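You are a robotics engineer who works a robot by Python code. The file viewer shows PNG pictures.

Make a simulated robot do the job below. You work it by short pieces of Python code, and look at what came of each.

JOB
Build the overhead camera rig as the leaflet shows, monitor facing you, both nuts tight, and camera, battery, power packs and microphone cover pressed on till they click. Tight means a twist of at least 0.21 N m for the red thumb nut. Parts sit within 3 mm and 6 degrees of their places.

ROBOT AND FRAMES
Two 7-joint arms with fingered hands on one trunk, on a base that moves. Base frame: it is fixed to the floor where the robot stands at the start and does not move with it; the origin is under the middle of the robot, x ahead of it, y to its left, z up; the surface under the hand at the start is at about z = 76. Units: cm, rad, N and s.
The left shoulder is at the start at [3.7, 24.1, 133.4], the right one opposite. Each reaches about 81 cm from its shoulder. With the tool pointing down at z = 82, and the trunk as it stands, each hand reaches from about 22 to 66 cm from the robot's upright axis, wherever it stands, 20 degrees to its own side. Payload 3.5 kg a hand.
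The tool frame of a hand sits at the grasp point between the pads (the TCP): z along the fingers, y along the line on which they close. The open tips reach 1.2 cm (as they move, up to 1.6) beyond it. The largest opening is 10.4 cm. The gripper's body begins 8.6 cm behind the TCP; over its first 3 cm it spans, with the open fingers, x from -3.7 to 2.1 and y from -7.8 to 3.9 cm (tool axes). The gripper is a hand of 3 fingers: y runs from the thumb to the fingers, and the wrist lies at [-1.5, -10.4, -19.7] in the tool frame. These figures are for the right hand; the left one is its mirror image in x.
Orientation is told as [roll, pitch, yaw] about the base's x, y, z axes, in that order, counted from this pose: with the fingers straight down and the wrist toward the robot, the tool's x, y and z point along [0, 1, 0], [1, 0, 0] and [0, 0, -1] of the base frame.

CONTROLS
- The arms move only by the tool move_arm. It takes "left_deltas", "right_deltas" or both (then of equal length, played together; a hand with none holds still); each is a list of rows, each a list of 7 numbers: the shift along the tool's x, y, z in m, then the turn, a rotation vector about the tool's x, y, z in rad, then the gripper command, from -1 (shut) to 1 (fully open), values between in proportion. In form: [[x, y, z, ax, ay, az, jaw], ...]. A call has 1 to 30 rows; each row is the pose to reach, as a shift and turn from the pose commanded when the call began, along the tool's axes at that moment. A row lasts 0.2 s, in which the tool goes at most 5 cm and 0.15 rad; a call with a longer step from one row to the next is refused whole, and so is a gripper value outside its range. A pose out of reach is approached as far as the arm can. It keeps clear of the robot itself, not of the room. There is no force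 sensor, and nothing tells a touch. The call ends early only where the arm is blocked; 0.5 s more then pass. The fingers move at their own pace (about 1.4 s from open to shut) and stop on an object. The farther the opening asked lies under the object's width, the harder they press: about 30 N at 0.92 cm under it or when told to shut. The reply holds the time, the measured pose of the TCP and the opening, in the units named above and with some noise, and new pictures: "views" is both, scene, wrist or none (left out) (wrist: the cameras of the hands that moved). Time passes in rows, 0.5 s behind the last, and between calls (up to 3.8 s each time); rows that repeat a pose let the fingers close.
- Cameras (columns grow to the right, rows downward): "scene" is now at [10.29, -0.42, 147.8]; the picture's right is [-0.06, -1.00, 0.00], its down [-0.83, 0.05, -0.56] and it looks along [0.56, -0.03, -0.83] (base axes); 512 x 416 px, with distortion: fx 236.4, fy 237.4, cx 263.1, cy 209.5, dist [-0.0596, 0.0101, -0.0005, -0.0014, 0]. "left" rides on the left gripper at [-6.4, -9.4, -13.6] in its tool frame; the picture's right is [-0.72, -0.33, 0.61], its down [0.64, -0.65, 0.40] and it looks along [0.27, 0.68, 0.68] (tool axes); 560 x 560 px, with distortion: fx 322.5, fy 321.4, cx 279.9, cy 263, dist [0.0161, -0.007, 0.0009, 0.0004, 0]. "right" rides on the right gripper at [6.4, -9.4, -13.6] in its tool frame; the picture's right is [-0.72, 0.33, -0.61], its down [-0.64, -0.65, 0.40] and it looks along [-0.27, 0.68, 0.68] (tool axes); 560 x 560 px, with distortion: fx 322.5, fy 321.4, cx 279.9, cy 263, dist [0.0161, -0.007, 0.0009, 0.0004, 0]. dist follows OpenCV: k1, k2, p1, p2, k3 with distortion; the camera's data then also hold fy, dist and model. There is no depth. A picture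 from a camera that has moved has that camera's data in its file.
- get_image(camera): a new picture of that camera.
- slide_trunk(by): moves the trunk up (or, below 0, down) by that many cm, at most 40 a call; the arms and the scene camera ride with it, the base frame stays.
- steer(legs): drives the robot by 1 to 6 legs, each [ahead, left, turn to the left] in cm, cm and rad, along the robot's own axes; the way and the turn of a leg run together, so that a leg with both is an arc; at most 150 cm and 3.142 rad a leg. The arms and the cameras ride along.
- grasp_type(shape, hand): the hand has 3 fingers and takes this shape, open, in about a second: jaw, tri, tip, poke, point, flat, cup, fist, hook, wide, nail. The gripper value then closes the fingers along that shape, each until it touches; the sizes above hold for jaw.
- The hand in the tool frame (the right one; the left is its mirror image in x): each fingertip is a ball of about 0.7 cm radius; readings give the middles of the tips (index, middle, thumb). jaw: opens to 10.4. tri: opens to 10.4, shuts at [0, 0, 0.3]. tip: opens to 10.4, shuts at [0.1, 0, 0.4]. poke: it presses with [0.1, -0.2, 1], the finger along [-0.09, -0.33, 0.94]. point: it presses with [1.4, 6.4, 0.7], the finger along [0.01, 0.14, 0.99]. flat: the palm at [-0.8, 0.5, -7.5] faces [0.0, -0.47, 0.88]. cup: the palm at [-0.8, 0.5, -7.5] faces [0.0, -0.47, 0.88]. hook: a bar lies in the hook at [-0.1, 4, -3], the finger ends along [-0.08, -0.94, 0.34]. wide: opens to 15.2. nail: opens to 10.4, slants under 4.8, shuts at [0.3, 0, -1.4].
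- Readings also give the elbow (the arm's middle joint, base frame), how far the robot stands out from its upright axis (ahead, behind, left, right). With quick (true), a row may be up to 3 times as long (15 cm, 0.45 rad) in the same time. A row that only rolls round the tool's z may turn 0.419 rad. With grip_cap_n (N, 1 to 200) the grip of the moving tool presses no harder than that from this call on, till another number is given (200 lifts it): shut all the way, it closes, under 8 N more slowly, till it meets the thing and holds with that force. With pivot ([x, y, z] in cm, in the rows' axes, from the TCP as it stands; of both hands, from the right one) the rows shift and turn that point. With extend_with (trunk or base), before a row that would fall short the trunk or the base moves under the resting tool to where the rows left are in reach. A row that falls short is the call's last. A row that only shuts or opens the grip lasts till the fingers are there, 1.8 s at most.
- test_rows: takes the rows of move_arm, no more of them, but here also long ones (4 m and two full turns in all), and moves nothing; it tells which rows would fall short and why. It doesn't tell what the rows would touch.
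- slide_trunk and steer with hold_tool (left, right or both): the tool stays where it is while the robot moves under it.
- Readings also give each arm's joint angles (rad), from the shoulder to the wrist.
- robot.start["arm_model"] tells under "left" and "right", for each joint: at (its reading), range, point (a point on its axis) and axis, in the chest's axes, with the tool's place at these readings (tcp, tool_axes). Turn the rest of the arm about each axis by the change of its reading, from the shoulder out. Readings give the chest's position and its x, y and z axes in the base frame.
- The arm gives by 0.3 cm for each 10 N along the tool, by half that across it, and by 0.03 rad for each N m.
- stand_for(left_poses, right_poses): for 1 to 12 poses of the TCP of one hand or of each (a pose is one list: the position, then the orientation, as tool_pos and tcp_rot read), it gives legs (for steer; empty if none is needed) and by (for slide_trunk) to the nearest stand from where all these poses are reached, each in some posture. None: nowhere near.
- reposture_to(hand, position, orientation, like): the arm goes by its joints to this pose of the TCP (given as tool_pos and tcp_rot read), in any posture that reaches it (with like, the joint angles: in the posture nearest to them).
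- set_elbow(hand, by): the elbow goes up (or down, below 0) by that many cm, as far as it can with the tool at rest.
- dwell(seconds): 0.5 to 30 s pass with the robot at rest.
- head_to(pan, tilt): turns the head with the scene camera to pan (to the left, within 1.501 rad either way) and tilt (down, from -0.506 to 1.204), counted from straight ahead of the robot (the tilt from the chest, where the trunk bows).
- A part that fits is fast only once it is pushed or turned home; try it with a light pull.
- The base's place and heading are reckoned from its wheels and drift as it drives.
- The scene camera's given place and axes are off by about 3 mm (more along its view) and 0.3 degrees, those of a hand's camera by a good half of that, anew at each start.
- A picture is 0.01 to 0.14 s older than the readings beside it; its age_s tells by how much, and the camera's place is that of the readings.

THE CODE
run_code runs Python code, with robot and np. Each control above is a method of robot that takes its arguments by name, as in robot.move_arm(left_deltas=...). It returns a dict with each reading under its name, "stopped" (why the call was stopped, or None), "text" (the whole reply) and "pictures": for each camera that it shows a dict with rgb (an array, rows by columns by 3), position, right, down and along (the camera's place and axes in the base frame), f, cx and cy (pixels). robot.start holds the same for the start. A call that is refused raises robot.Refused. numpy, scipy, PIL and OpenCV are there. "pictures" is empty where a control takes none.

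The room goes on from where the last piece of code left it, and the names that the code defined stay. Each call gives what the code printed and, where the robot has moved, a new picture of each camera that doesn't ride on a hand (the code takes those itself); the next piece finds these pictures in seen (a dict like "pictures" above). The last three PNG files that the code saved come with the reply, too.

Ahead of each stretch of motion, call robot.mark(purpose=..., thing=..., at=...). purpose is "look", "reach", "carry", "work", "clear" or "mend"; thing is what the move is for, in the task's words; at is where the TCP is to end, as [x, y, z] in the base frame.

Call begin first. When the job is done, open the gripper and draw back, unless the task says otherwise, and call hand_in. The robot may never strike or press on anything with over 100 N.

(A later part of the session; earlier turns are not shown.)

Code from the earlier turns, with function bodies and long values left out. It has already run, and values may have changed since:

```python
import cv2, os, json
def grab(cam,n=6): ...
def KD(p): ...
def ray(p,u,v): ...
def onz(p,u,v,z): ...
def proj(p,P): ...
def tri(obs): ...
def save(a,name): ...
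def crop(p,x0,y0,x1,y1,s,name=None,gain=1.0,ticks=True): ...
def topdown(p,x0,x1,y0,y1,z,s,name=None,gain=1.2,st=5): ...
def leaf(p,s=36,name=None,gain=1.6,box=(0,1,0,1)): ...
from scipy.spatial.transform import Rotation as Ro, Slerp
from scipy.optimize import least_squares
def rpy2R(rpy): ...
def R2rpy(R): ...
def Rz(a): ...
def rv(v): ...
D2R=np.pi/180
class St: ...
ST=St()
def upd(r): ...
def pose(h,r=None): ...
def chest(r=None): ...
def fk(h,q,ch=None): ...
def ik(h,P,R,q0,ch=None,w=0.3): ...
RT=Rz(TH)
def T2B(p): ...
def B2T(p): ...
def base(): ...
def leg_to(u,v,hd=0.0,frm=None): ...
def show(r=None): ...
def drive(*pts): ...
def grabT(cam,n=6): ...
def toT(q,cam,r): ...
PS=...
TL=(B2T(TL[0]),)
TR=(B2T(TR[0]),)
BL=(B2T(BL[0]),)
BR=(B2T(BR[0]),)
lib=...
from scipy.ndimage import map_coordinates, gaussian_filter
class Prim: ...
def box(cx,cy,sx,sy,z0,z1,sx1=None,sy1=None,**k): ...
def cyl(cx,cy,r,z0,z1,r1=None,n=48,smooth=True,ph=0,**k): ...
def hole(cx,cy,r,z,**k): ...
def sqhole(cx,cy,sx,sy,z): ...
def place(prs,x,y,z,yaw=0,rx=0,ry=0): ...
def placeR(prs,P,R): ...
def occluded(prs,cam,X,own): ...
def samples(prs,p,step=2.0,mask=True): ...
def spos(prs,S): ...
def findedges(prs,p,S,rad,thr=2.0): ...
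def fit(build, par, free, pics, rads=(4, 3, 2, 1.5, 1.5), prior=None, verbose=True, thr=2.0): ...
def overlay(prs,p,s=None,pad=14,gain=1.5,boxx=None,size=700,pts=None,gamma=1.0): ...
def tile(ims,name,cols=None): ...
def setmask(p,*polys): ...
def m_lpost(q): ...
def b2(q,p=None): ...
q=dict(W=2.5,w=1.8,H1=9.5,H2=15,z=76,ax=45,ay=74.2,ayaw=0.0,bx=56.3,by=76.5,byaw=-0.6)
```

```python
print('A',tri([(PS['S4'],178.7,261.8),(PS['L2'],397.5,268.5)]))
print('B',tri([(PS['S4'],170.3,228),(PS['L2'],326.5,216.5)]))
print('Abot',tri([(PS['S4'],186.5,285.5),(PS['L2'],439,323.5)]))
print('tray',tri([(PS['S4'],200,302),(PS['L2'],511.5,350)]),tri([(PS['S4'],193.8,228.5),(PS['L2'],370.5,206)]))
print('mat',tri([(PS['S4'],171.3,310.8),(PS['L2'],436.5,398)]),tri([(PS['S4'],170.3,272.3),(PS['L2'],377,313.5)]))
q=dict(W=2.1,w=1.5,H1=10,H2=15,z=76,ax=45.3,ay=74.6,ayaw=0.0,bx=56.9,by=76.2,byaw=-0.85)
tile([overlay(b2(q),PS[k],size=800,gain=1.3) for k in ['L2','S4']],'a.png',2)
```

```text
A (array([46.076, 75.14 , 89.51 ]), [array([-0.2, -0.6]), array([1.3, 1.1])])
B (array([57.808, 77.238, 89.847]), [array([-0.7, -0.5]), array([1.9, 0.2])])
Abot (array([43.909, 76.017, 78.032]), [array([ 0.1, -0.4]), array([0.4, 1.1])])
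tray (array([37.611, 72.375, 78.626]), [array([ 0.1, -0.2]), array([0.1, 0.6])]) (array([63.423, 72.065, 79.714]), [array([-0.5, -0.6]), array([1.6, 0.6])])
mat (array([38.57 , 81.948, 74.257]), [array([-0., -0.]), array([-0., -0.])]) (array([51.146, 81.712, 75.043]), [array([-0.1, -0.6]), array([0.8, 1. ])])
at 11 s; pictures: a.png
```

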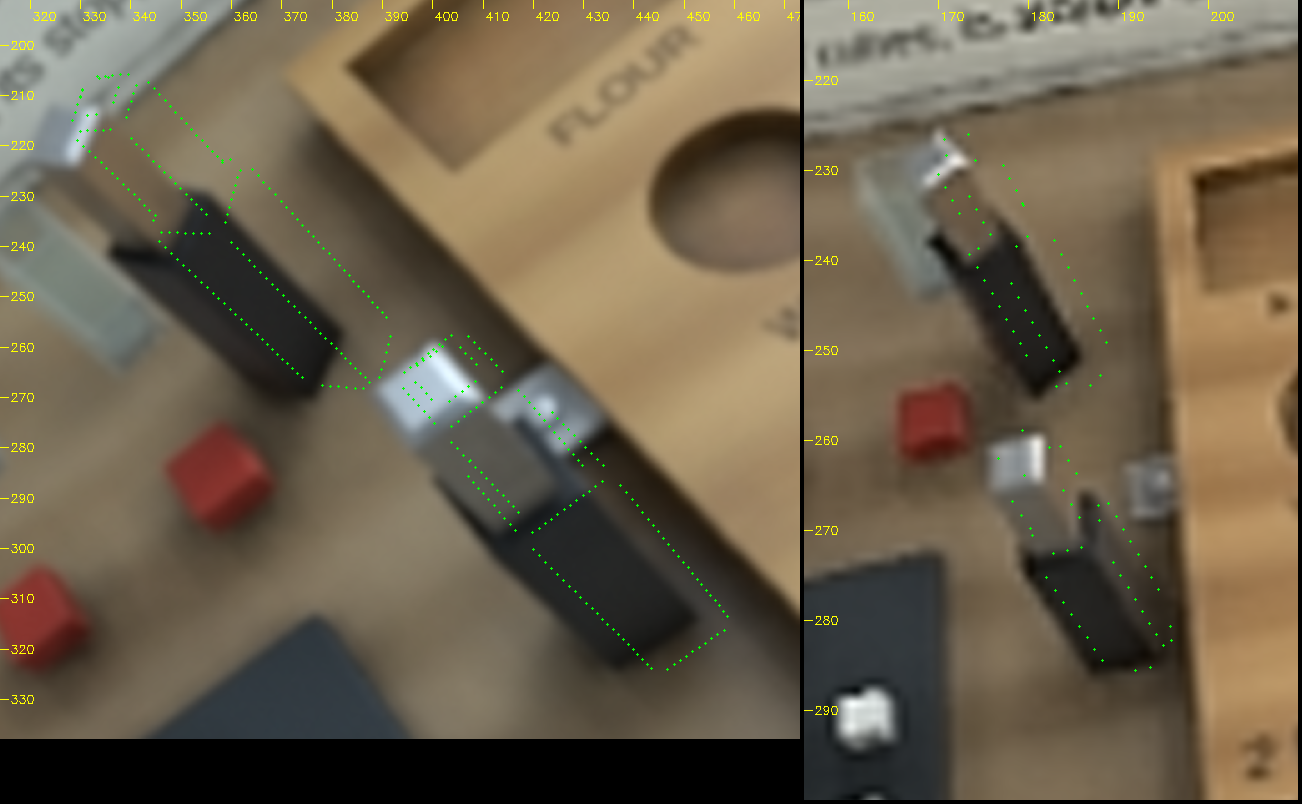

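```python
q.update(ay=75.7,by=77.8,bx=57.1,ax=45.2)
q=fit(b2,q,['ax','ay','ayaw','bx','by','byaw','W','w','H1','H2'],[PS['L2']],rads=(5,4,3,2,2,1.5))
tile([overlay(b2(q),PS[k],size=800,gain=1.3) for k in ['L2','S4']],'a.png',2)
```

```text
fit: ax=45.928(0.032), ay=75.177(0.011), ayaw=-0.037(0.013), bx=57.967(0.049), by=77.509(0.012), byaw=-1.041(0.020), W=2.311(0.019), w=1.611(0.021), H1=9.810(0.077), H2=14.078(0.052) | rms 0.22 n 255
at 11 s; pictures: a.png
```

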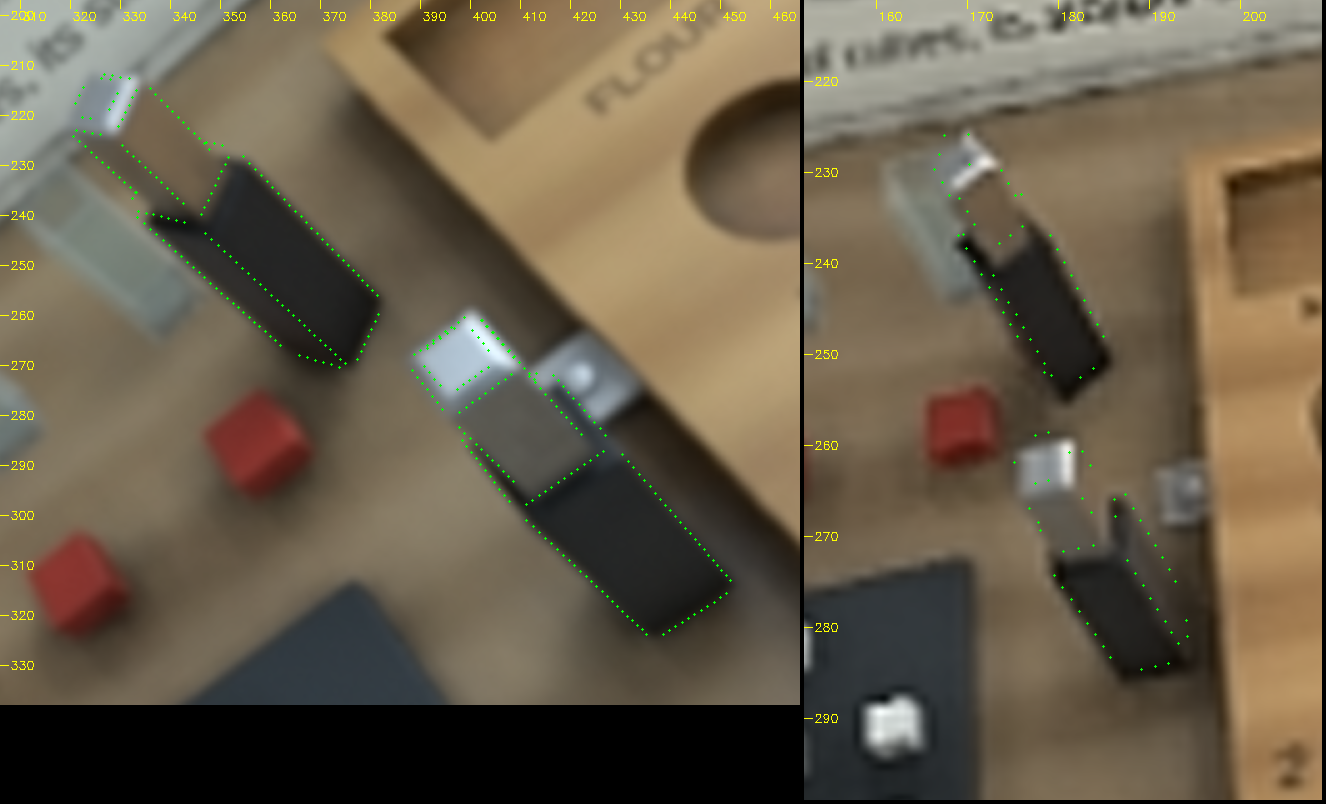

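```python
lib2=r'''
from scipy.ndimage import gaussian_filter1d
def ori(yaw=0,pitch=0,roll=0): return rpy2R([roll,pitch,yaw])
def poseT(h,r=None):
    P,R=pose(h,r); return B2T(P),RT.T@R
def chestT(r=None):
    c,R=chest(r); return B2T(c),RT.T@R
def w2j(w): return float(np.clip(2*w/10.4-1,-1,1))
if 'CMD' not in globals(): CMD={}; JAW={'left':10.4,'right':10.4}
def W(P,R=None,w=None,v=3.6,om=0.125,hold=0): return dict(P=None if P is None else np.array(P,float),R=R,w=w,v=v,om=om,hold=hold)
def plan(h,wps,ref,sig=0.6):
    P0,Rr=ref; Ps=[P0];Rs=[Rr];ws=[JAW[h]];ts=[0.]
    for k in wps:
        P=Ps[-1] if k['P'] is None else k['P']; R=Rs[-1] if k['R'] is None else k['R']; w=ws[-1] if k['w'] is None else k['w']
        dt=max(np.linalg.norm(P-Ps[-1])/k['v'],Ro.from_matrix(Rs[-1].T@R).magnitude()/k['om'],1e-3)
        Ps.append(P);Rs.append(R);ws.append(w);ts.append(ts[-1]+dt)
        if k['hold']: Ps.append(P);Rs.append(R);ws.append(w);ts.append(ts[-1]+k['hold'])
    ts=np.array(ts); Ps=np.array(Ps); pad=1.6*sig
    n=max(1,int(np.ceil(ts[-1]+2*pad-0.3))); tt=np.linspace(-pad,ts[-1]+pad,n*10+1); tc=np.clip(tt,0,ts[-1])
    Pd=np.stack([np.interp(tc,ts,Ps[:,i]) for i in range(3)],1); Q=Slerp(ts,Ro.from_matrix(np.array(Rs)))(tc).as_quat()
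    for i in range(1,len(Q)):
        if Q[i]@Q[i-1]<0: Q[i]*=-1
    wd=np.interp(tc,ts,ws)
    if sig>0:
        Pd=gaussian_filter1d(Pd,sig*10,axis=0,mode='nearest');Q=gaussian_filter1d(Q,sig*10,axis=0,mode='nearest')
    out=[(Pd[i],Ro.from_quat(Q[i]).as_matrix(),wd[i]) for i in range(10,len(tt),10)]
    out[-1]=(Ps[-1],Rs[-1],ws[-1]); return out
def torows(path,ref):
    P0,R0_=ref
    return [[float(x) for x in np.r_[R0_.T@(P-P0)/100,Ro.from_matrix(R0_.T@R).as_rotvec(),w2j(w)]] for P,R,w in path]
def run(paths,refs,quiet=False,**kw):
    n=max(len(p) for p in paths.values()); paths={h:p+[p[-1]]*(n-len(p)) for h,p in paths.items()}; refs=dict(refs)
    for i in range(0,n,30):
        a={h+'_deltas':torows(p[i:i+30],refs[h]) for h,p in paths.items()}
        r=upd(robot.move_arm(**a,**kw))
        for h,p in paths.items():
            e=p[i:i+30][-1]; refs[h]=CMD[h]=(e[0],e[1]); JAW[h]=e[2]
        if r['stopped']: print(r['text']); break
    if not quiet:
        for h in paths: stat(h)
    return r
def stat(h):
    P,R=poseT(h); c=CMD.get(h,(P,R)); r=ST.r
    print('%s t=%.1f'%(h,r['time_s']),P,'rpy',R2rpy(R)/D2R,'dev',P-c[0],'drot(mrad)',np.round(1e3*Ro.from_matrix(R@c[1].T).as_rotvec()),'w',r[h+'_width'],'elb',np.round(B2T(r[h+'_elbow'])),'q',np.round(r[h+'_joint angles'],2))
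def mv(left=None,right=None,ref='meas',sig=0.6,test=False,quiet=False,**kw):
    paths={};refs={}
    for h,w in (('left',left),('right',right)):
        if w is None: continue
        refs[h]=poseT(h) if ref=='meas' else CMD[h]
        paths[h]=plan(h,w,refs[h],sig)
    if test:
        n=max(len(p) for p in paths.values()); k=int(np.ceil(n/30))
        pp={h:(p+[p[-1]]*(n-len(p)))[::-1][::k][::-1] for h,p in paths.items()}
        o=robot.test_rows(**{h+'_deltas':torows(p,refs[h]) for h,p in pp.items()}); print(n,'rows:',o['text']); return paths
    return run(paths,refs,quiet,**kw)
def grip(h,w,cap=None,quiet=False):
    ref=CMD.get(h) or poseT(h); kw={} if cap is None else dict(grip_cap_n=cap)
    r=run({h:[(ref[0],ref[1],w)]},{h:ref},quiet,**kw); print('tips',r[h+'_fingertips']); return r
def iksim(h,path,ch=None,q0=None,every=1):
    q=np.array(q0 if q0 is not None else ST.r[h+'_joint angles']); ch=ch or chestT(); out=[]
    for P,R,w in path[::every]+[path[-1]]:
        q,e=ik(h,P,R,q,ch,w=0.05); out.append((q,e,fk(h,q,ch)[2]))
    return out
'''
open('lib2.py','w').write(lib2); exec(lib2)
MOUNT={}
for h in ['left','right']:
    ps=[p for p in PS.values() if p['cam']==h]; t=[];M=[]
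    for p in ps:
        P,R=poseT(h,p['r']); t.append(R.T@(p['position']-P)); M.append(R.T@np.c_[p['right'],p['down'],p['along']])
    print(np.array(t)); MOUNT[h]=(np.mean(t,0),Ro.from_matrix(np.array(M)).mean().as_matrix()); print(MOUNT[h][1].T)
for yaw in [-1.04,0.53]:
    pa=mv(left=[W([58,77.5,96],ori(yaw),5.5),W([58,77.5,84.7])],test=True)
    o=iksim('left',pa['left']);print(o[-1][0],o[-1][1],o[-1][2][3])
pa=mv(right=[W([40,55,100],ori(0.1),5.5),W([46,75.2,96],ori(-0.04)),W([46,75.2,84.7])],test=True)
o=iksim('right',pa['right']);print(o[-1][0],o[-1][1],o[-1][2][3])
```

```text
[[ -6.426  -9.37  -13.756]
 [ -6.422  -9.291 -13.579]
 [ -6.392  -9.286 -13.684]]
[[-0.718 -0.326  0.615]
 [ 0.641 -0.652  0.403]
 [ 0.27   0.684  0.677]]
[[  6.473  -9.407 -13.454]
 [  6.481  -9.465 -13.6  ]
 [  6.598  -9.291 -13.641]]
[[-0.72   0.326 -0.613]
 [-0.64  -0.653  0.404]
 [-0.269  0.684  0.679]]
14 rows: every row is in reach
left fingertips at the last pose, as now bent (base frame): [[69.2, 64.0, 84.3], [70.8, 64.5, 84.2], [65.1, 75.0, 84.5]]
[ 0.749  0.141 -0.313  0.722  0.904 -1.05  -1.149] 3.0030504969543392e-09 [ 27.215  89.198 112.223]
11 rows: every row is in reach
left fingertips at the last pose, as now bent (base frame): [[73.0, 71.3, 84.4], [72.4, 72.9, 84.3], [62.0, 67.2, 84.4]]
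[ 0.535 -0.058 -0.376  1.067 -0.412 -1.16   1.015] 4.124923019330404e-10 [ 22.167  83.049 108.064]
22 rows: every row is in reach
right fingertips at the last pose, as now bent (base frame): [[61.3, 68.3, 84.5], [61.1, 66.6, 84.4], [49.6, 69.7, 84.5]]
[ 0.551 -0.401 -0.976  0.844 -0.387 -1.15   1.19 ] 1.368805685179275e-07 [ 19.875  51.737 110.619]
at 11 s; pictures: scene
```

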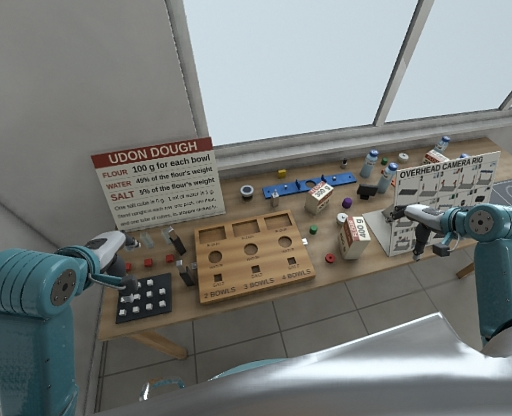

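```python
for a,b,s in [('L0','R0','S0'),('L1','R1','S3'),('L2','R2','S4')]:
    r_=PS[a]['r']; bx=r_['robot x, y, heading']
    cl,cr=PS[a]['position'],PS[b]['position']
    Ml=np.c_[PS[a]['right'],PS[a]['down'],PS[a]['along']];Mr=np.c_[PS[b]['right'],PS[b]['down'],PS[b]['along']]
    print('camL z',cl[2],'camR z',cr[2],'rel',Ml.T@(cr-cl),Ro.from_matrix(Ml.T@Mr).as_rotvec()*1000,'tools',r_['left_tool_pos'][2],r_['right_tool_pos'][2],np.linalg.norm(np.array(r_['left_tool_pos'])-r_['right_tool_pos']))
print(os.listdir('pics')[:10]); print(open('now.json').read()[:1500] if False else '')
```

```text
camL z 118.16000000000004 camR z 110.68000000000008 rel [ 42.437 -27.315 -11.095] [   -1.281   592.319 -1418.31 ] tools 104.41 97.23 64.43313898918785
camL z 118.12000000000003 camR z 110.78000000000003 rel [ 42.274 -27.374 -11.239] [   -0.084   595.579 -1417.967] tools 104.51 97.18 64.32229706719124
camL z 118.26000000000003 camR z 110.86000000000003 rel [ 42.307 -27.37  -11.139] [   -1.067   595.988 -1418.493] tools 104.57 97.21 64.42970200148376
['001_scene.png', '088_left.png', '015_scene.json', '100_scene.json', '078_right.png', '053_scene.png', '112_right.json', '025_left.png', '083_right.json', '098_scene.json']
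at 11 s; pictures: none, as the robot has not moved
```

```python
def mark(purpose,thing,at=None):
    if at is None: robot.mark(purpose=purpose,thing=thing)
    else: robot.mark(purpose=purpose,thing=thing,at=[round(float(x),1) for x in T2B(at)])
def tcp_for(P,R,off): return np.array(P,float)-R@np.array(off,float)
mark('reach','lower posts',[58,77.5,84.7])
RB=ori(-1.04)
mv(left=[W([54,78.5,99],ori(-0.8),6),W(tcp_for([58,77.5,93.5],RB,[0.25,0,0]),RB,5.5)],right=[W([43,57,97],ori(0.25),5.5)])
PS['L3']=grabT('left');PS['R3']=grabT('right');PS['S5']=grabT('scene')
tile([overlay(b2(q),PS[k],boxx=(0,0,560,560),size=800,gain=1.3) for k in ['L3','R3']],'a.png',2)
tile([overlay(b2(q),PS[k],size=800,gain=1.3) for k in ['L3','R3']],'b.png',2)
```

```text
left t=13.6 [57.733 77.312 93.4  ] rpy [ -0.115   0.115 -59.358] dev [-0.051 -0.061 -0.1  ] drot(mrad) [1. 3. 4.] w 5.46 elb [ 26.  92. 112.] q [ 0.72  0.24 -0.36  1.13  0.88 -1.27 -0.86]
right t=13.6 [43.074 57.015 97.01 ] rpy [-0.172 -0.057 14.439] dev [0.074 0.015 0.01 ] drot(mrad) [-3. -2.  2.] w 5.41 elb [ 17.  33. 106.] q [ 0.36  0.2  -0.74  2.02  0.04 -1.54  0.55]
at 14 s; pictures: scene, a.png, b.png
```

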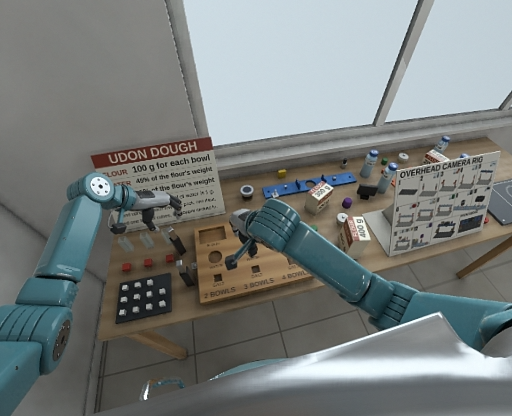

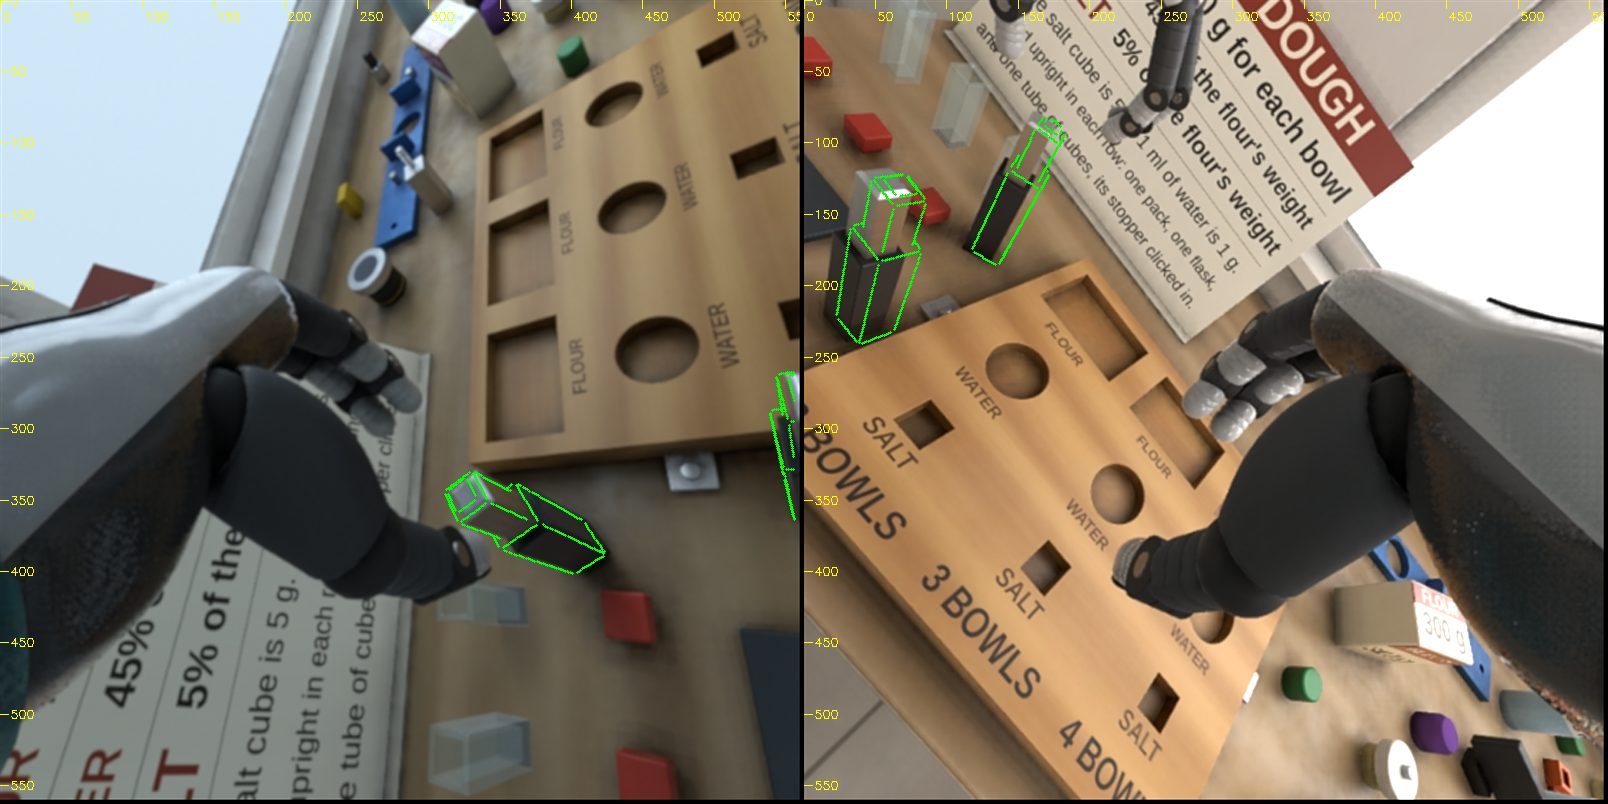

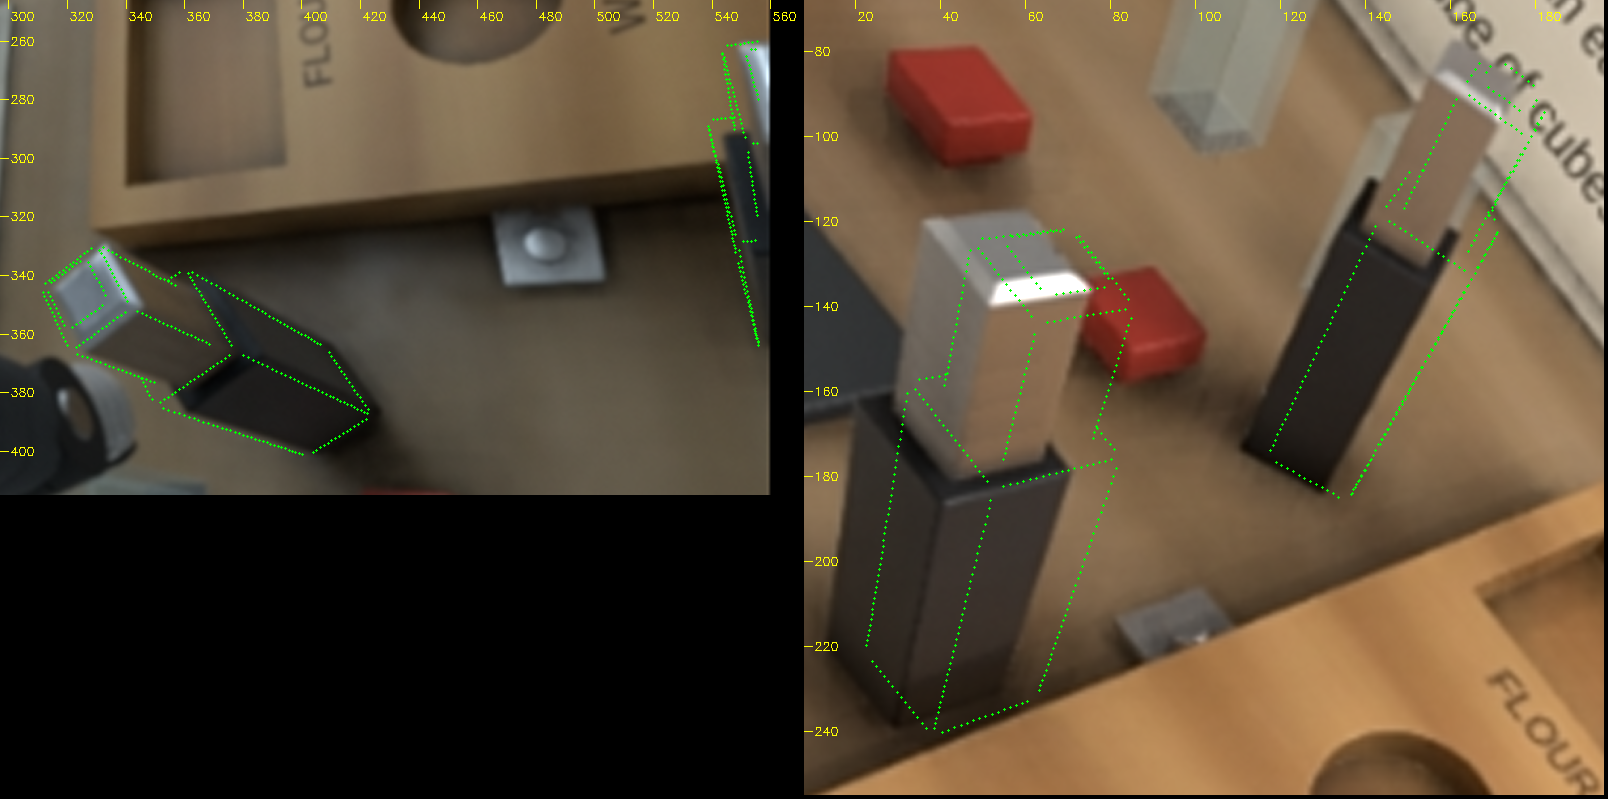

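```python
for k,p in PS.items():
    p['name']=k; p['stand']=tuple(np.round(p['r']['robot x, y, heading'][:2],0))
    print(k,p['stand'],p['r']['robot x, y, heading'])
c0=tri([(PS['S4'],210.5,137),(PS['R3'],426,117)]);c1=tri([(PS['S4'],225.3,212.3),(PS['R3'],266,240),(PS['L2'],415.5,144.5)]);print(c0,c1)
c2=tri([(PS['S4'],92,154),(PS['L2'],132.5,186)]);print(c2)
print(tri([(PS['R3'],198,182),(PS['L3'],328,324),(PS['L2'],370.5,206)]))
print(tri([(PS['R3'],125,123),(PS['L3'],330,625)])[0] if 0 else '')
tile([topdown(PS[k],34,70,30,78,78.9,12) for k in ['L1','L2','L3','R2','R3','S4']],'a.png',3)
```

```text
S0 (np.float64(-0.0), np.float64(0.0)) [-0.07, 0.24, 0.0]
S1 (np.float64(-0.0), np.float64(0.0)) [-0.07, 0.24, 0.0]
S2 (np.float64(-0.0), np.float64(0.0)) [-0.07, 0.24, 0.0]
L0 (np.float64(-0.0), np.float64(0.0)) [-0.07, 0.24, 0.0]
R0 (np.float64(-0.0), np.float64(0.0)) [-0.07, 0.24, 0.0]
S3 (np.float64(3.0), np.float64(23.0)) [3.18, 23.34, -0.133]
R1 (np.float64(3.0), np.float64(23.0)) [3.18, 23.34, -0.133]
L1 (np.float64(3.0), np.float64(23.0)) [3.18, 23.34, -0.133]
S4 (np.float64(10.0), np.float64(61.0)) [9.68, 61.26, -0.133]
R2 (np.float64(10.0), np.float64(61.0)) [9.68, 61.26, -0.133]
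L2 (np.float64(10.0), np.float64(61.0)) [9.68, 61.26, -0.133]
L3 (np.float64(10.0), np.float64(61.0)) [9.68, 61.26, -0.133]
R3 (np.float64(10.0), np.float64(61.0)) [9.68, 61.26, -0.133]
S5 (np.float64(10.0), np.float64(61.0)) [9.68, 61.26, -0.133]
(array([ 84.1  ,  60.217, 100.843]), [array([-0.7,  0.1]), array([1. , 1.4])]) (array([70.08 , 60.304, 76.516]), [array([-0.6, -0. ]), array([1.8, 0.6]), array([0.7, 1. ])])
(array([ 85.131,  99.14 , 101.051]), [array([-1.2,  0.2]), array([ 1.6, -1.4])])
(array([64.18 , 72.251, 78.892]), [array([ 2.7, -0.8]), array([1.2, 0.1]), array([0.4, 1.6])])
at 14 s; pictures: a.png
```

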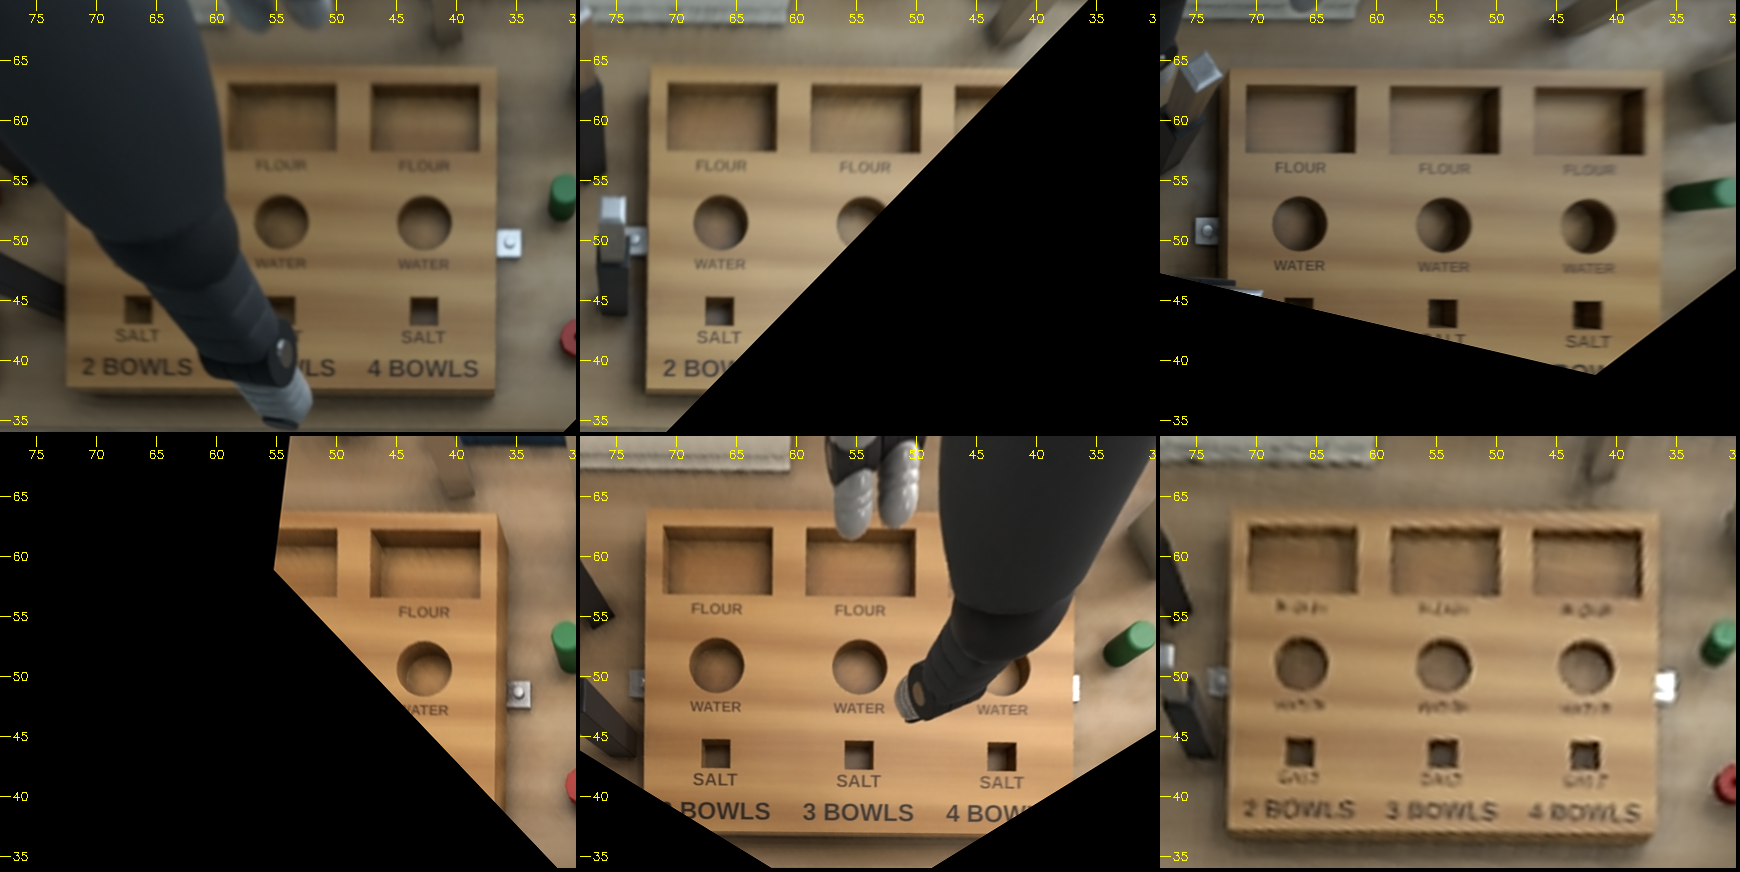

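```python
lib3=r'''
from scipy.sparse import lil_matrix
def patch(p,c,e1,e2,hw,hh,s):
    a=np.arange(-int(hw*s),int(hw*s)+1)/s; b=np.arange(-int(hh*s),int(hh*s)+1)/s
    A,B=np.meshgrid(a,b); X=c+A[...,None]*e1+B[...,None]*e2
    uv=proj(p,X).astype(np.float32)
    if 'g' not in p: p['g']=p['rgb'].mean(2).astype(np.float32)
    return cv2.remap(p['g'],uv[...,0],uv[...,1],cv2.INTER_CUBIC,borderMode=cv2.BORDER_REPLICATE)
def inview(p,c,e1,e2,hw,hh):
    X=np.array([c+a*hw*e1+b*hh*e2 for a in(-1,1) for b in(-1,1)]); uv=proj(p,X); H,Wd=p['rgb'].shape[:2]
    if ((X-p['position'])@p['along']).min()<3: return 0
    if uv.min()<2 or uv[:,0].max()>Wd-3 or uv[:,1].max()>H-3: return 0
    J=np.c_[proj(p,c+e1*.1)-proj(p,c),proj(p,c+e2*.1)-proj(p,c)]*10
    return np.linalg.svd(J)[1][-1]
def matchpt(pics,c,e1,e2,hw,hh,sr=1.3,thr=0.86,s=14,minres=1.7):
    vs=[(inview(p,c,e1,e2,hw,hh),p) for p in pics]; vs=sorted([v for v in vs if v[0]>minres],key=lambda v:-v[0]); best=[]
    for r0,p0 in vs[:4]:
        T=patch(p0,c,e1,e2,hw,hh,s)
        g=np.gradient(gaussian_filter(T,1.5)); Mm=np.array([[np.mean(a*b) for a in g] for b in g])
        if np.sqrt(np.linalg.eigvalsh(Mm)[0])/T.mean()<0.006: continue
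        out=[(p0['name'],proj(p0,c),r0)]
        for r1,p in vs:
            if p is p0: continue
            I=patch(p,c,e1,e2,hw+sr,hh+sr,s); sg=0.6*s/min(r0,r1)
            hp=lambda a:gaussian_filter(a,sg)-gaussian_filter(a,s*0.8)
            m=cv2.matchTemplate(hp(I),hp(T),cv2.TM_CCOEFF_NORMED); j,i=np.unravel_index(m.argmax(),m.shape)
            if m[j,i]<thr or min(i,j)==0 or j==m.shape[0]-1 or i==m.shape[1]-1: continue
            di=0.5*(m[j,i-1]-m[j,i+1])/(m[j,i-1]-2*m[j,i]+m[j,i+1]); dj=0.5*(m[j-1,i]-m[j+1,i])/(m[j-1,i]-2*m[j,i]+m[j+1,i])
            X=c+e1*(i+di-(m.shape[1]-1)/2)/s+e2*(j+dj-(m.shape[0]-1)/2)/s
            out.append((p['name'],proj(p,X),r1))
        if len(out)>len(best): best=out
    return best if len(best)>=2 else None
def corr(p,m,n=None,b=None):
    # m: mount error (camera frame: shift cm, turn rad); n: per view noise; b: stand drift
    M=np.c_[p['right'],p['down'],p['along']]; d=m if n is None else m+n
    C=p['position']+M@d[:3]; M=M@rv(d[3:])
    if b is not None:
        o=B2T(list(p['r']['robot x, y, heading'][:2])+[0]); Rb=Rz(b[2]); C=o+Rb@(C-o)+[b[0],b[1],0]; M=Rb@M
    q=dict(p); q.update(position=C,right=M[:,0],down=M[:,1],along=M[:,2]); return q
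def BA(tracks,planes,extra=None,verbose=True):
    names=sorted({o[0] for t in tracks for o in t['obs']}); stands=sorted({PS[n]['stand'] for n in names}); cams=['left','right','scene']
    nv,ns,npl,nt=len(names),len(stands),len(planes),len(tracks); pk=list(planes)
    o1=18;o2=o1+6*nv;o3=o2+3*ns;o4=o3+3*npl
    x=np.zeros(o4+3*nt); x[o4:]=np.array([t['X'] for t in tracks]).ravel()
    by={n:[(i,o[1]) for i,t in enumerate(tracks) for o in t['obs'] if o[0]==n] for n in names}
    ids={n:np.array([a for a,_ in by[n]]) for n in names}; uvs={n:np.array([a for _,a in by[n]]) for n in names}
    sm=np.r_[[.13,.13,.2,.003,.003,.003]*2,[.25,.25,.4,.005,.005,.005]]; sn=np.array([.05]*3+[.0015]*3)
    pid=np.array([pk.index(t['pl']) if t.get('pl') else -1 for t in tracks])
    def view(x,n):
        p=PS[n]; ci=cams.index(p['cam']); vi=names.index(n); si=stands.index(p['stand'])
        return corr(p,x[6*ci:6*ci+6],x[o1+6*vi:o1+6*vi+6],x[o2+3*si:o2+3*si+3])
    def f(x,raw=False):
        X=x[o4:].reshape(-1,3); out=[]
        for n in names:
            e=(proj(view(x,n),X[ids[n]])-uvs[n]).ravel()/0.3
            out.append(e*0.3 if raw else np.sign(e)*1.5*np.sqrt(np.log1p((e/1.5)**2)))
        if raw: return out
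        out+=[x[:18]/sm,x[o1:o2]/np.tile(sn,nv),x[o2:o3]/np.tile([.7,.7,.007],ns)]
        for j,k in enumerate(pk):
            c,e1,e2,sg=planes[k]; a=x[o3+3*j:o3+3*j+3]; D=X[pid==j]-c
            out+=[(D@np.cross(e1,e2)-a[0]-a[1]*(D@e1)-a[2]*(D@e2))/0.02,a/sg]
        return np.concatenate(out)
    n0=len(f(x)); Sp=lil_matrix((n0,len(x)),dtype=int); row=0
    for n in names:
        p=PS[n]; ci=cams.index(p['cam']); vi=names.index(n); si=stands.index(p['stand'])
        for i in ids[n]:
            for a,b in((6*ci,6),(o1+6*vi,6),(o2+3*si,3),(o4+3*i,3)): Sp[row:row+2,a:a+b]=1
            row+=2
    for i in range(o3): Sp[row,i]=1; row+=1
    for j in range(npl):
        for i in np.where(pid==j)[0]: Sp[row,o3+3*j:o3+3*j+3]=1; Sp[row,o4+3*i:o4+3*i+3]=1; row+=1
        for i in range(3): Sp[row,o3+3*j+i]=1; row+=1
    from scipy.optimize._numdiff import approx_derivative,group_columns
    Sp=Sp.tocsr(); gr=group_columns(Sp); lam=1e-4
    for it in range(40):
        r0=f(x); J=approx_derivative(f,x,method='2-point',abs_step=1e-6,sparsity=(Sp,gr)); H=(J.T@J).toarray(); g=J.T@r0
        for _ in range(8):
            dx=-np.linalg.solve(H+lam*np.diag(np.diag(H))*1e-2,g); c1=np.sum(f(x+dx)**2)
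            if c1<r0@r0: lam=max(lam/5,1e-9); break
            lam*=10
        if c1<r0@r0: x=x+dx
        if r0@r0-c1<0.02: break
    sd=np.sqrt(np.diag(np.linalg.inv(H)))
    if verbose:
        print('it',it,'cost',c1,'n',n0)
        for i,c in enumerate(cams): print(c,x[6*i:6*i+3],x[6*i+3:6*i+6]*1e3,'sd',sd[6*i:6*i+3],sd[6*i+3:6*i+6]*1e3)
        for n,e in zip(names,f(x,True)):
            vi=names.index(n); print(' ',n,len(e)//2,'med %.2f'%np.median(np.abs(e)),x[o1+6*vi:o1+6*vi+3],np.round(x[o1+6*vi+3:o1+6*vi+6]*1e3,1))
        for i,s_ in enumerate(stands): print(' stand',np.array(s_),x[o2+3*i:o2+3*i+3])
        for j,k in enumerate(pk): print(' plane',k,x[o3+3*j:o3+3*j+3],sd[o3+3*j])
    return dict(m={c:x[6*i:6*i+6] for i,c in enumerate(cams)},views={n:view(x,n) for n in names},X=x[o4:].reshape(-1,3),drift={s_:x[o2+3*i:o2+3*i+3] for i,s_ in enumerate(stands)})
'''
open('lib3.py','w').write(lib3); exec(lib3)
ex,ey,ez=np.eye(3)
def unit(v): return np.array(v,float)/np.linalg.norm(v)
PL={'tray':(np.array([50,54,78.9]),ex,ey,np.array([1,1e-4,1e-4])),
    'card':(np.array([77.2,80,88.7]),unit([0.02,1,0]),unit([14.2,0,24.4]),np.array([2,.05,.05])),
    'leaf':(np.array([45.2,-11.4,89.7]),unit([0.005,1,0]),unit([14.9,0,25.7]),np.array([2,.05,.05]))}
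def mktracks(pics):
    tr=[]
    for v in [66.6,54.6,42.6]:
        for u,dv,hw,hh in [(55.9,0,.8,2.5),(47.6,0,.8,2.6),(41.5,0,.8,2.2),(39,2.3,1,2.4),(39,-2.3,1,2.4)]:
            c=np.array([u,v+dv,78.9]); o=matchpt(pics,c,ex,ey,hw,hh)
            if o: tr.append(dict(X=c,obs=o,pl='tray'))
    for k in ['card','leaf']:
        c0,e1,e2,_=PL[k]
        for a in np.arange(-17,18,4.2):
            for b in np.arange(-12,13,4):
                c=c0+a*e1+b*e2; o=matchpt(pics,c,e1,e2,2.2,2.0,sr=1.2)
                if o: tr.append(dict(X=c,obs=o,pl=k))
    return tr
TR_=mktracks(list(PS.values())); print(len(TR_))
sol=BA(TR_,PL)
```

```text
128
it 28 cost 192.16819754592174 n 1556
left [ 0.042 -0.09   0.069] [-4.121  1.508  3.555] sd [0.086 0.075 0.095] [1.452 1.508 1.248]
right [0.192 0.019 0.464] [0.34  1.644 0.794] sd [0.083 0.076 0.098] [1.631 1.462 1.23 ]
scene [-0.1    0.007 -0.054] [3.138 0.477 0.808] sd [0.058 0.107 0.103] [1.221 1.138 1.203]
  L0 9 med 0.03 [ 0.014 -0.002 -0.031] [-0.3  0.4 -0.2]
  L1 10 med 0.07 [ 0.014  0.007 -0.009] [-0.2  0.4  0.2]
  L2 46 med 0.03 [-0.005  0.006  0.041] [-0.8  0.2 -0.7]
  L3 14 med 0.03 [-0.017 -0.024  0.003] [ 0.2 -0.6  1.6]
  R0 14 med 0.02 [ 0.046 -0.037 -0.002] [0.9 1.  0.3]
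  R1 38 med 0.04 [-0.016  0.016  0.038] [-0.4 -0.8  0.1]
  R2 14 med 0.05 [-0.029 -0.017  0.034] [ 0.9 -0.8 -0.2]
  R3 43 med 0.04 [ 0.027  0.041 -0.042] [-1.3  1.  -0. ]
  S0 112 med 0.05 [ 0.011  0.001 -0.008] [-0.4 -0.6  0.3]
  S1 62 med 0.04 [ 0.02   0.01  -0.015] [-1.1  1.4 -0.2]
  S2 48 med 0.07 [-0.009 -0.007  0.052] [ 1.1 -0.2  0.9]
  S3 51 med 0.06 [-0.007 -0.009  0.013] [ 0.5 -0.2  0.4]
  S4 92 med 0.04 [-0.012  0.004 -0.025] [ 0.1 -0.1 -0.6]
  S5 101 med 0.04 [-0.006  0.001 -0.017] [ 0.1 -0.2 -0.7]
 stand [-0.  0.] [-0.125  0.063 -0.003]
 stand [ 3. 23.] [-0.084 -0.019 -0.   ]
 stand [10. 61.] [ 0.097 -0.039  0.005]
 plane tray [-0.164 -0.    -0.   ] 0.132400585989058
 plane card [ 1.009 -0.014 -0.001] 0.4103422104250792
 plane leaf [ 0.075 -0.007 -0.002] 0.3827028106734695
at 14 s; pictures: none, as the robot has not moved
```

```python
V=sol['views']; CAL=sol['m']
def m_lpost(q): return [box(0,0,q['W'],q['W'],0,q['H1']),box(0,0,q['w'],q['w'],q['H1'],q['H2']-q['ch'],use='tv'),box(0,0,q['w'],q['w'],q['H2']-q['ch'],q['H2'],q['w']-2*q['ch'],q['w']-2*q['ch'],use='t')]
q['ch']=0.2
q.update(ax=45.8,bx=57.7,ay=75.3,by=77.5)
pics=[V[k] for k in ['L2','L3','R3']]
q=fit(b2,q,['ax','ay','ayaw','bx','by','byaw','W','w','H1','H2','z'],pics,rads=(6,4,3,2,2,1.5))
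q=fit(b2,q,['ax','ay','ayaw','bx','by','byaw','W','w','H1','H2','z','ch'],pics,rads=(1.5,1.5))
tile([overlay(b2(q),p,size=800,gain=1.3) for p in pics[1:]],'b.png',2)
```

```text
fit: ax=45.809(0.005), ay=75.393(0.006), ayaw=-0.017(0.004), bx=57.661(0.008), by=77.759(0.005), byaw=-0.998(0.007), W=2.308(0.006), w=1.600(0.006), H1=9.725(0.043), H2=13.932(0.037), z=76.122(0.038) | rms 0.24 n 1001
fit: ax=45.810(0.005), ay=75.394(0.006), ayaw=-0.016(0.004), bx=57.660(0.008), by=77.759(0.005), byaw=-0.997(0.007), W=2.308(0.006), w=1.604(0.006), H1=9.720(0.044), H2=13.934(0.038), z=76.123(0.038), ch=0.210(0.007) | rms 0.23 n 1001
at 14 s; pictures: b.png
```

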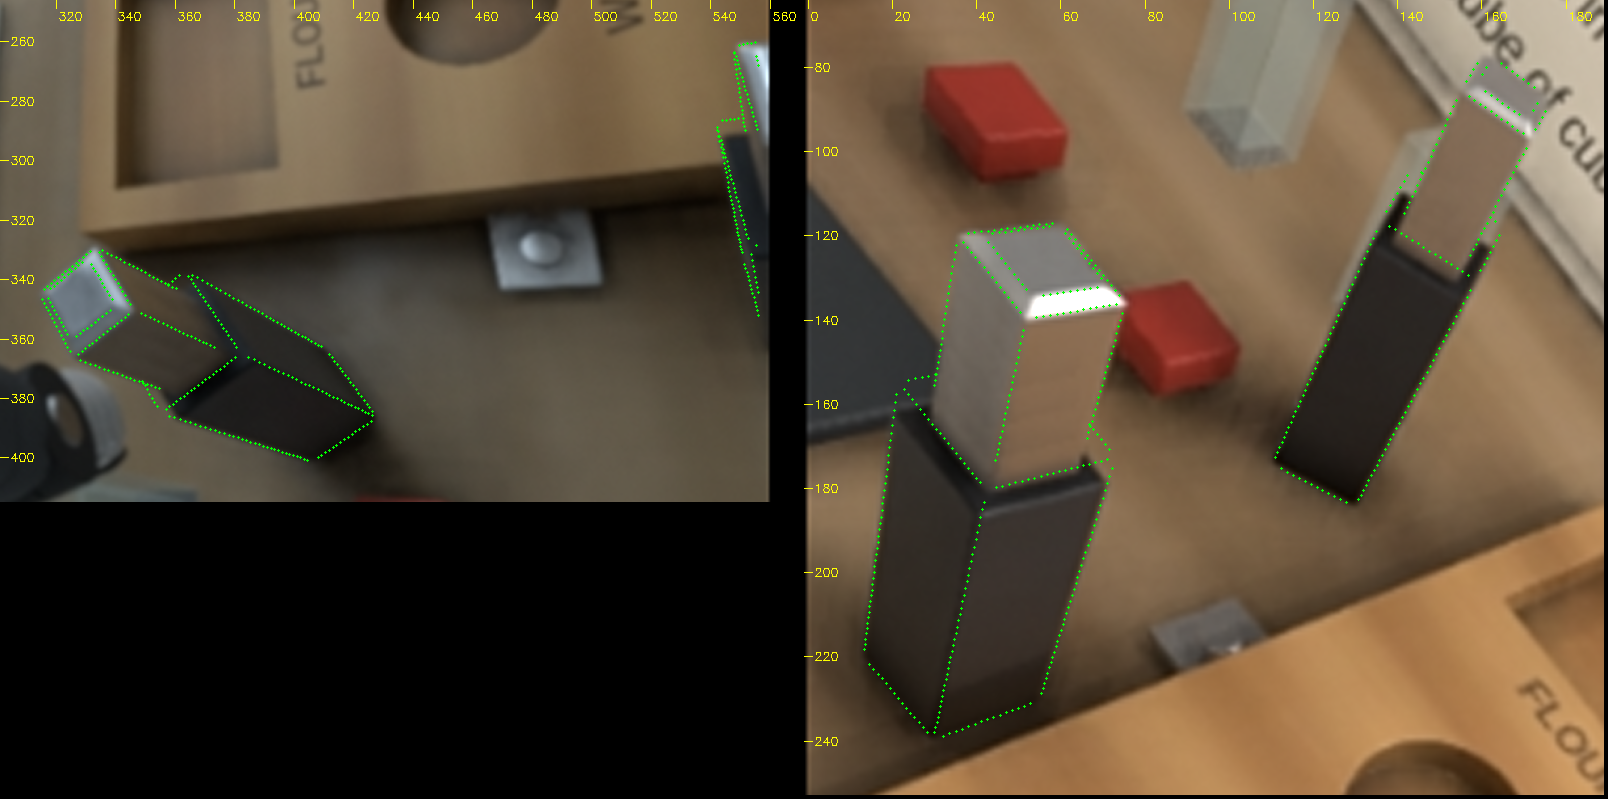

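```python
def undrift(p,b):
    o=B2T(list(p['r']['robot x, y, heading'][:2])+[0]); Rb=Rz(-b[2]); q=dict(p)
    q['position']=o+Rb@(p['position']-[b[0],b[1],0]-o)
    for k in ['right','down','along']: q[k]=Rb@p[k]
    return q
def local(sol,k): return undrift(sol['views'][k],sol['drift'][PS[k]['stand']])
def m_lpost(q): return [box(0,0,q['W'],q['W'],0,q['H1']),box(0,0,q['w'],q['w'],q['H1'],q['H2']-q['ch'],use='btv'),box(0,0,q['w'],q['w'],q['H2']-q['ch'],q['H2'],q['w']-2*q['ch'],q['w']-2*q['ch'],use='t')]
pics=[local(sol,k) for k in ['L2','L3','R3']]
q.update(H1=9.25,ay=75.2,by=77.55)
q=fit(b2,q,['ax','ay','ayaw','bx','by','byaw'],pics,rads=(4,3,2))
q=fit(b2,q,['ax','ay','ayaw','bx','by','byaw','W','w','H1','H2','z','ch'],pics,rads=(2,1.5,1.5))
tile([overlay(b2(q),p,size=800,gain=1.3) for p in pics[1:]],'b.png',2)
```

```text
fit: ax=45.770(0.004), ay=75.200(0.005), ayaw=-0.022(0.004), bx=57.637(0.006), by=77.512(0.004), byaw=-1.000(0.006) | rms 0.33 n 1056
fit: ax=45.776(0.005), ay=75.207(0.005), ayaw=-0.020(0.005), bx=57.640(0.007), by=77.515(0.004), byaw=-0.999(0.006), W=2.309(0.006), w=1.598(0.006), H1=8.958(0.039), H2=13.934(0.037), z=76.124(0.037), ch=0.207(0.007) | rms 0.24 n 1059
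at 14 s; pictures: b.png
```

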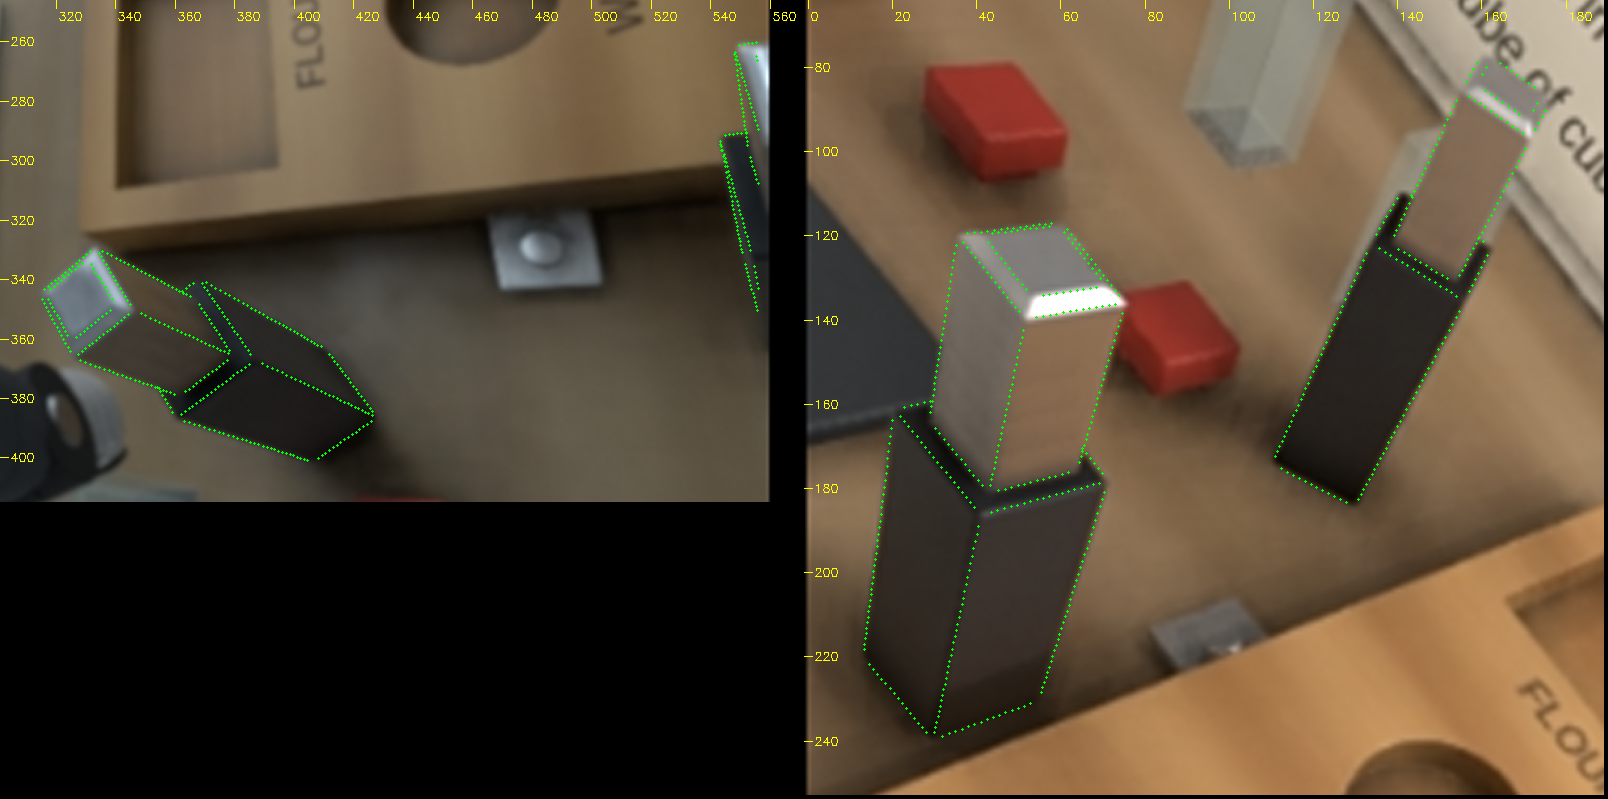

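```python
LP=dict(W=2.3,w=1.6,H1=9.0,H2=14.0,ch=0.2); ZT=76.1
P,R=poseT('left')
prs=placeR(m_lpost(LP),P+R@[0.25,0,8.15],R@np.diag([1,-1,-1]))
p=local(sol,'S5')
overlay_=overlay(prs,p,boxx=(80,170,200,250),size=1300,gain=1.3,pts=[P+R@np.array(t) for t in ST.r['left_fingertips']]+[P+R@[0.8,.5,-7.5]])
save(overlay_,'a.png'); print(ST.r['left_fingertips'],ST.r['right_fingertips'])
```

```text
[[-0.6, 3.41, 0.39], [1.09, 3.34, 0.39], [0.02, -3.52, 0.28]] [[0.55, 3.47, 0.49], [-1.11, 3.48, 0.38], [0.04, -3.53, 0.31]]
at 14 s; pictures: a.png
```

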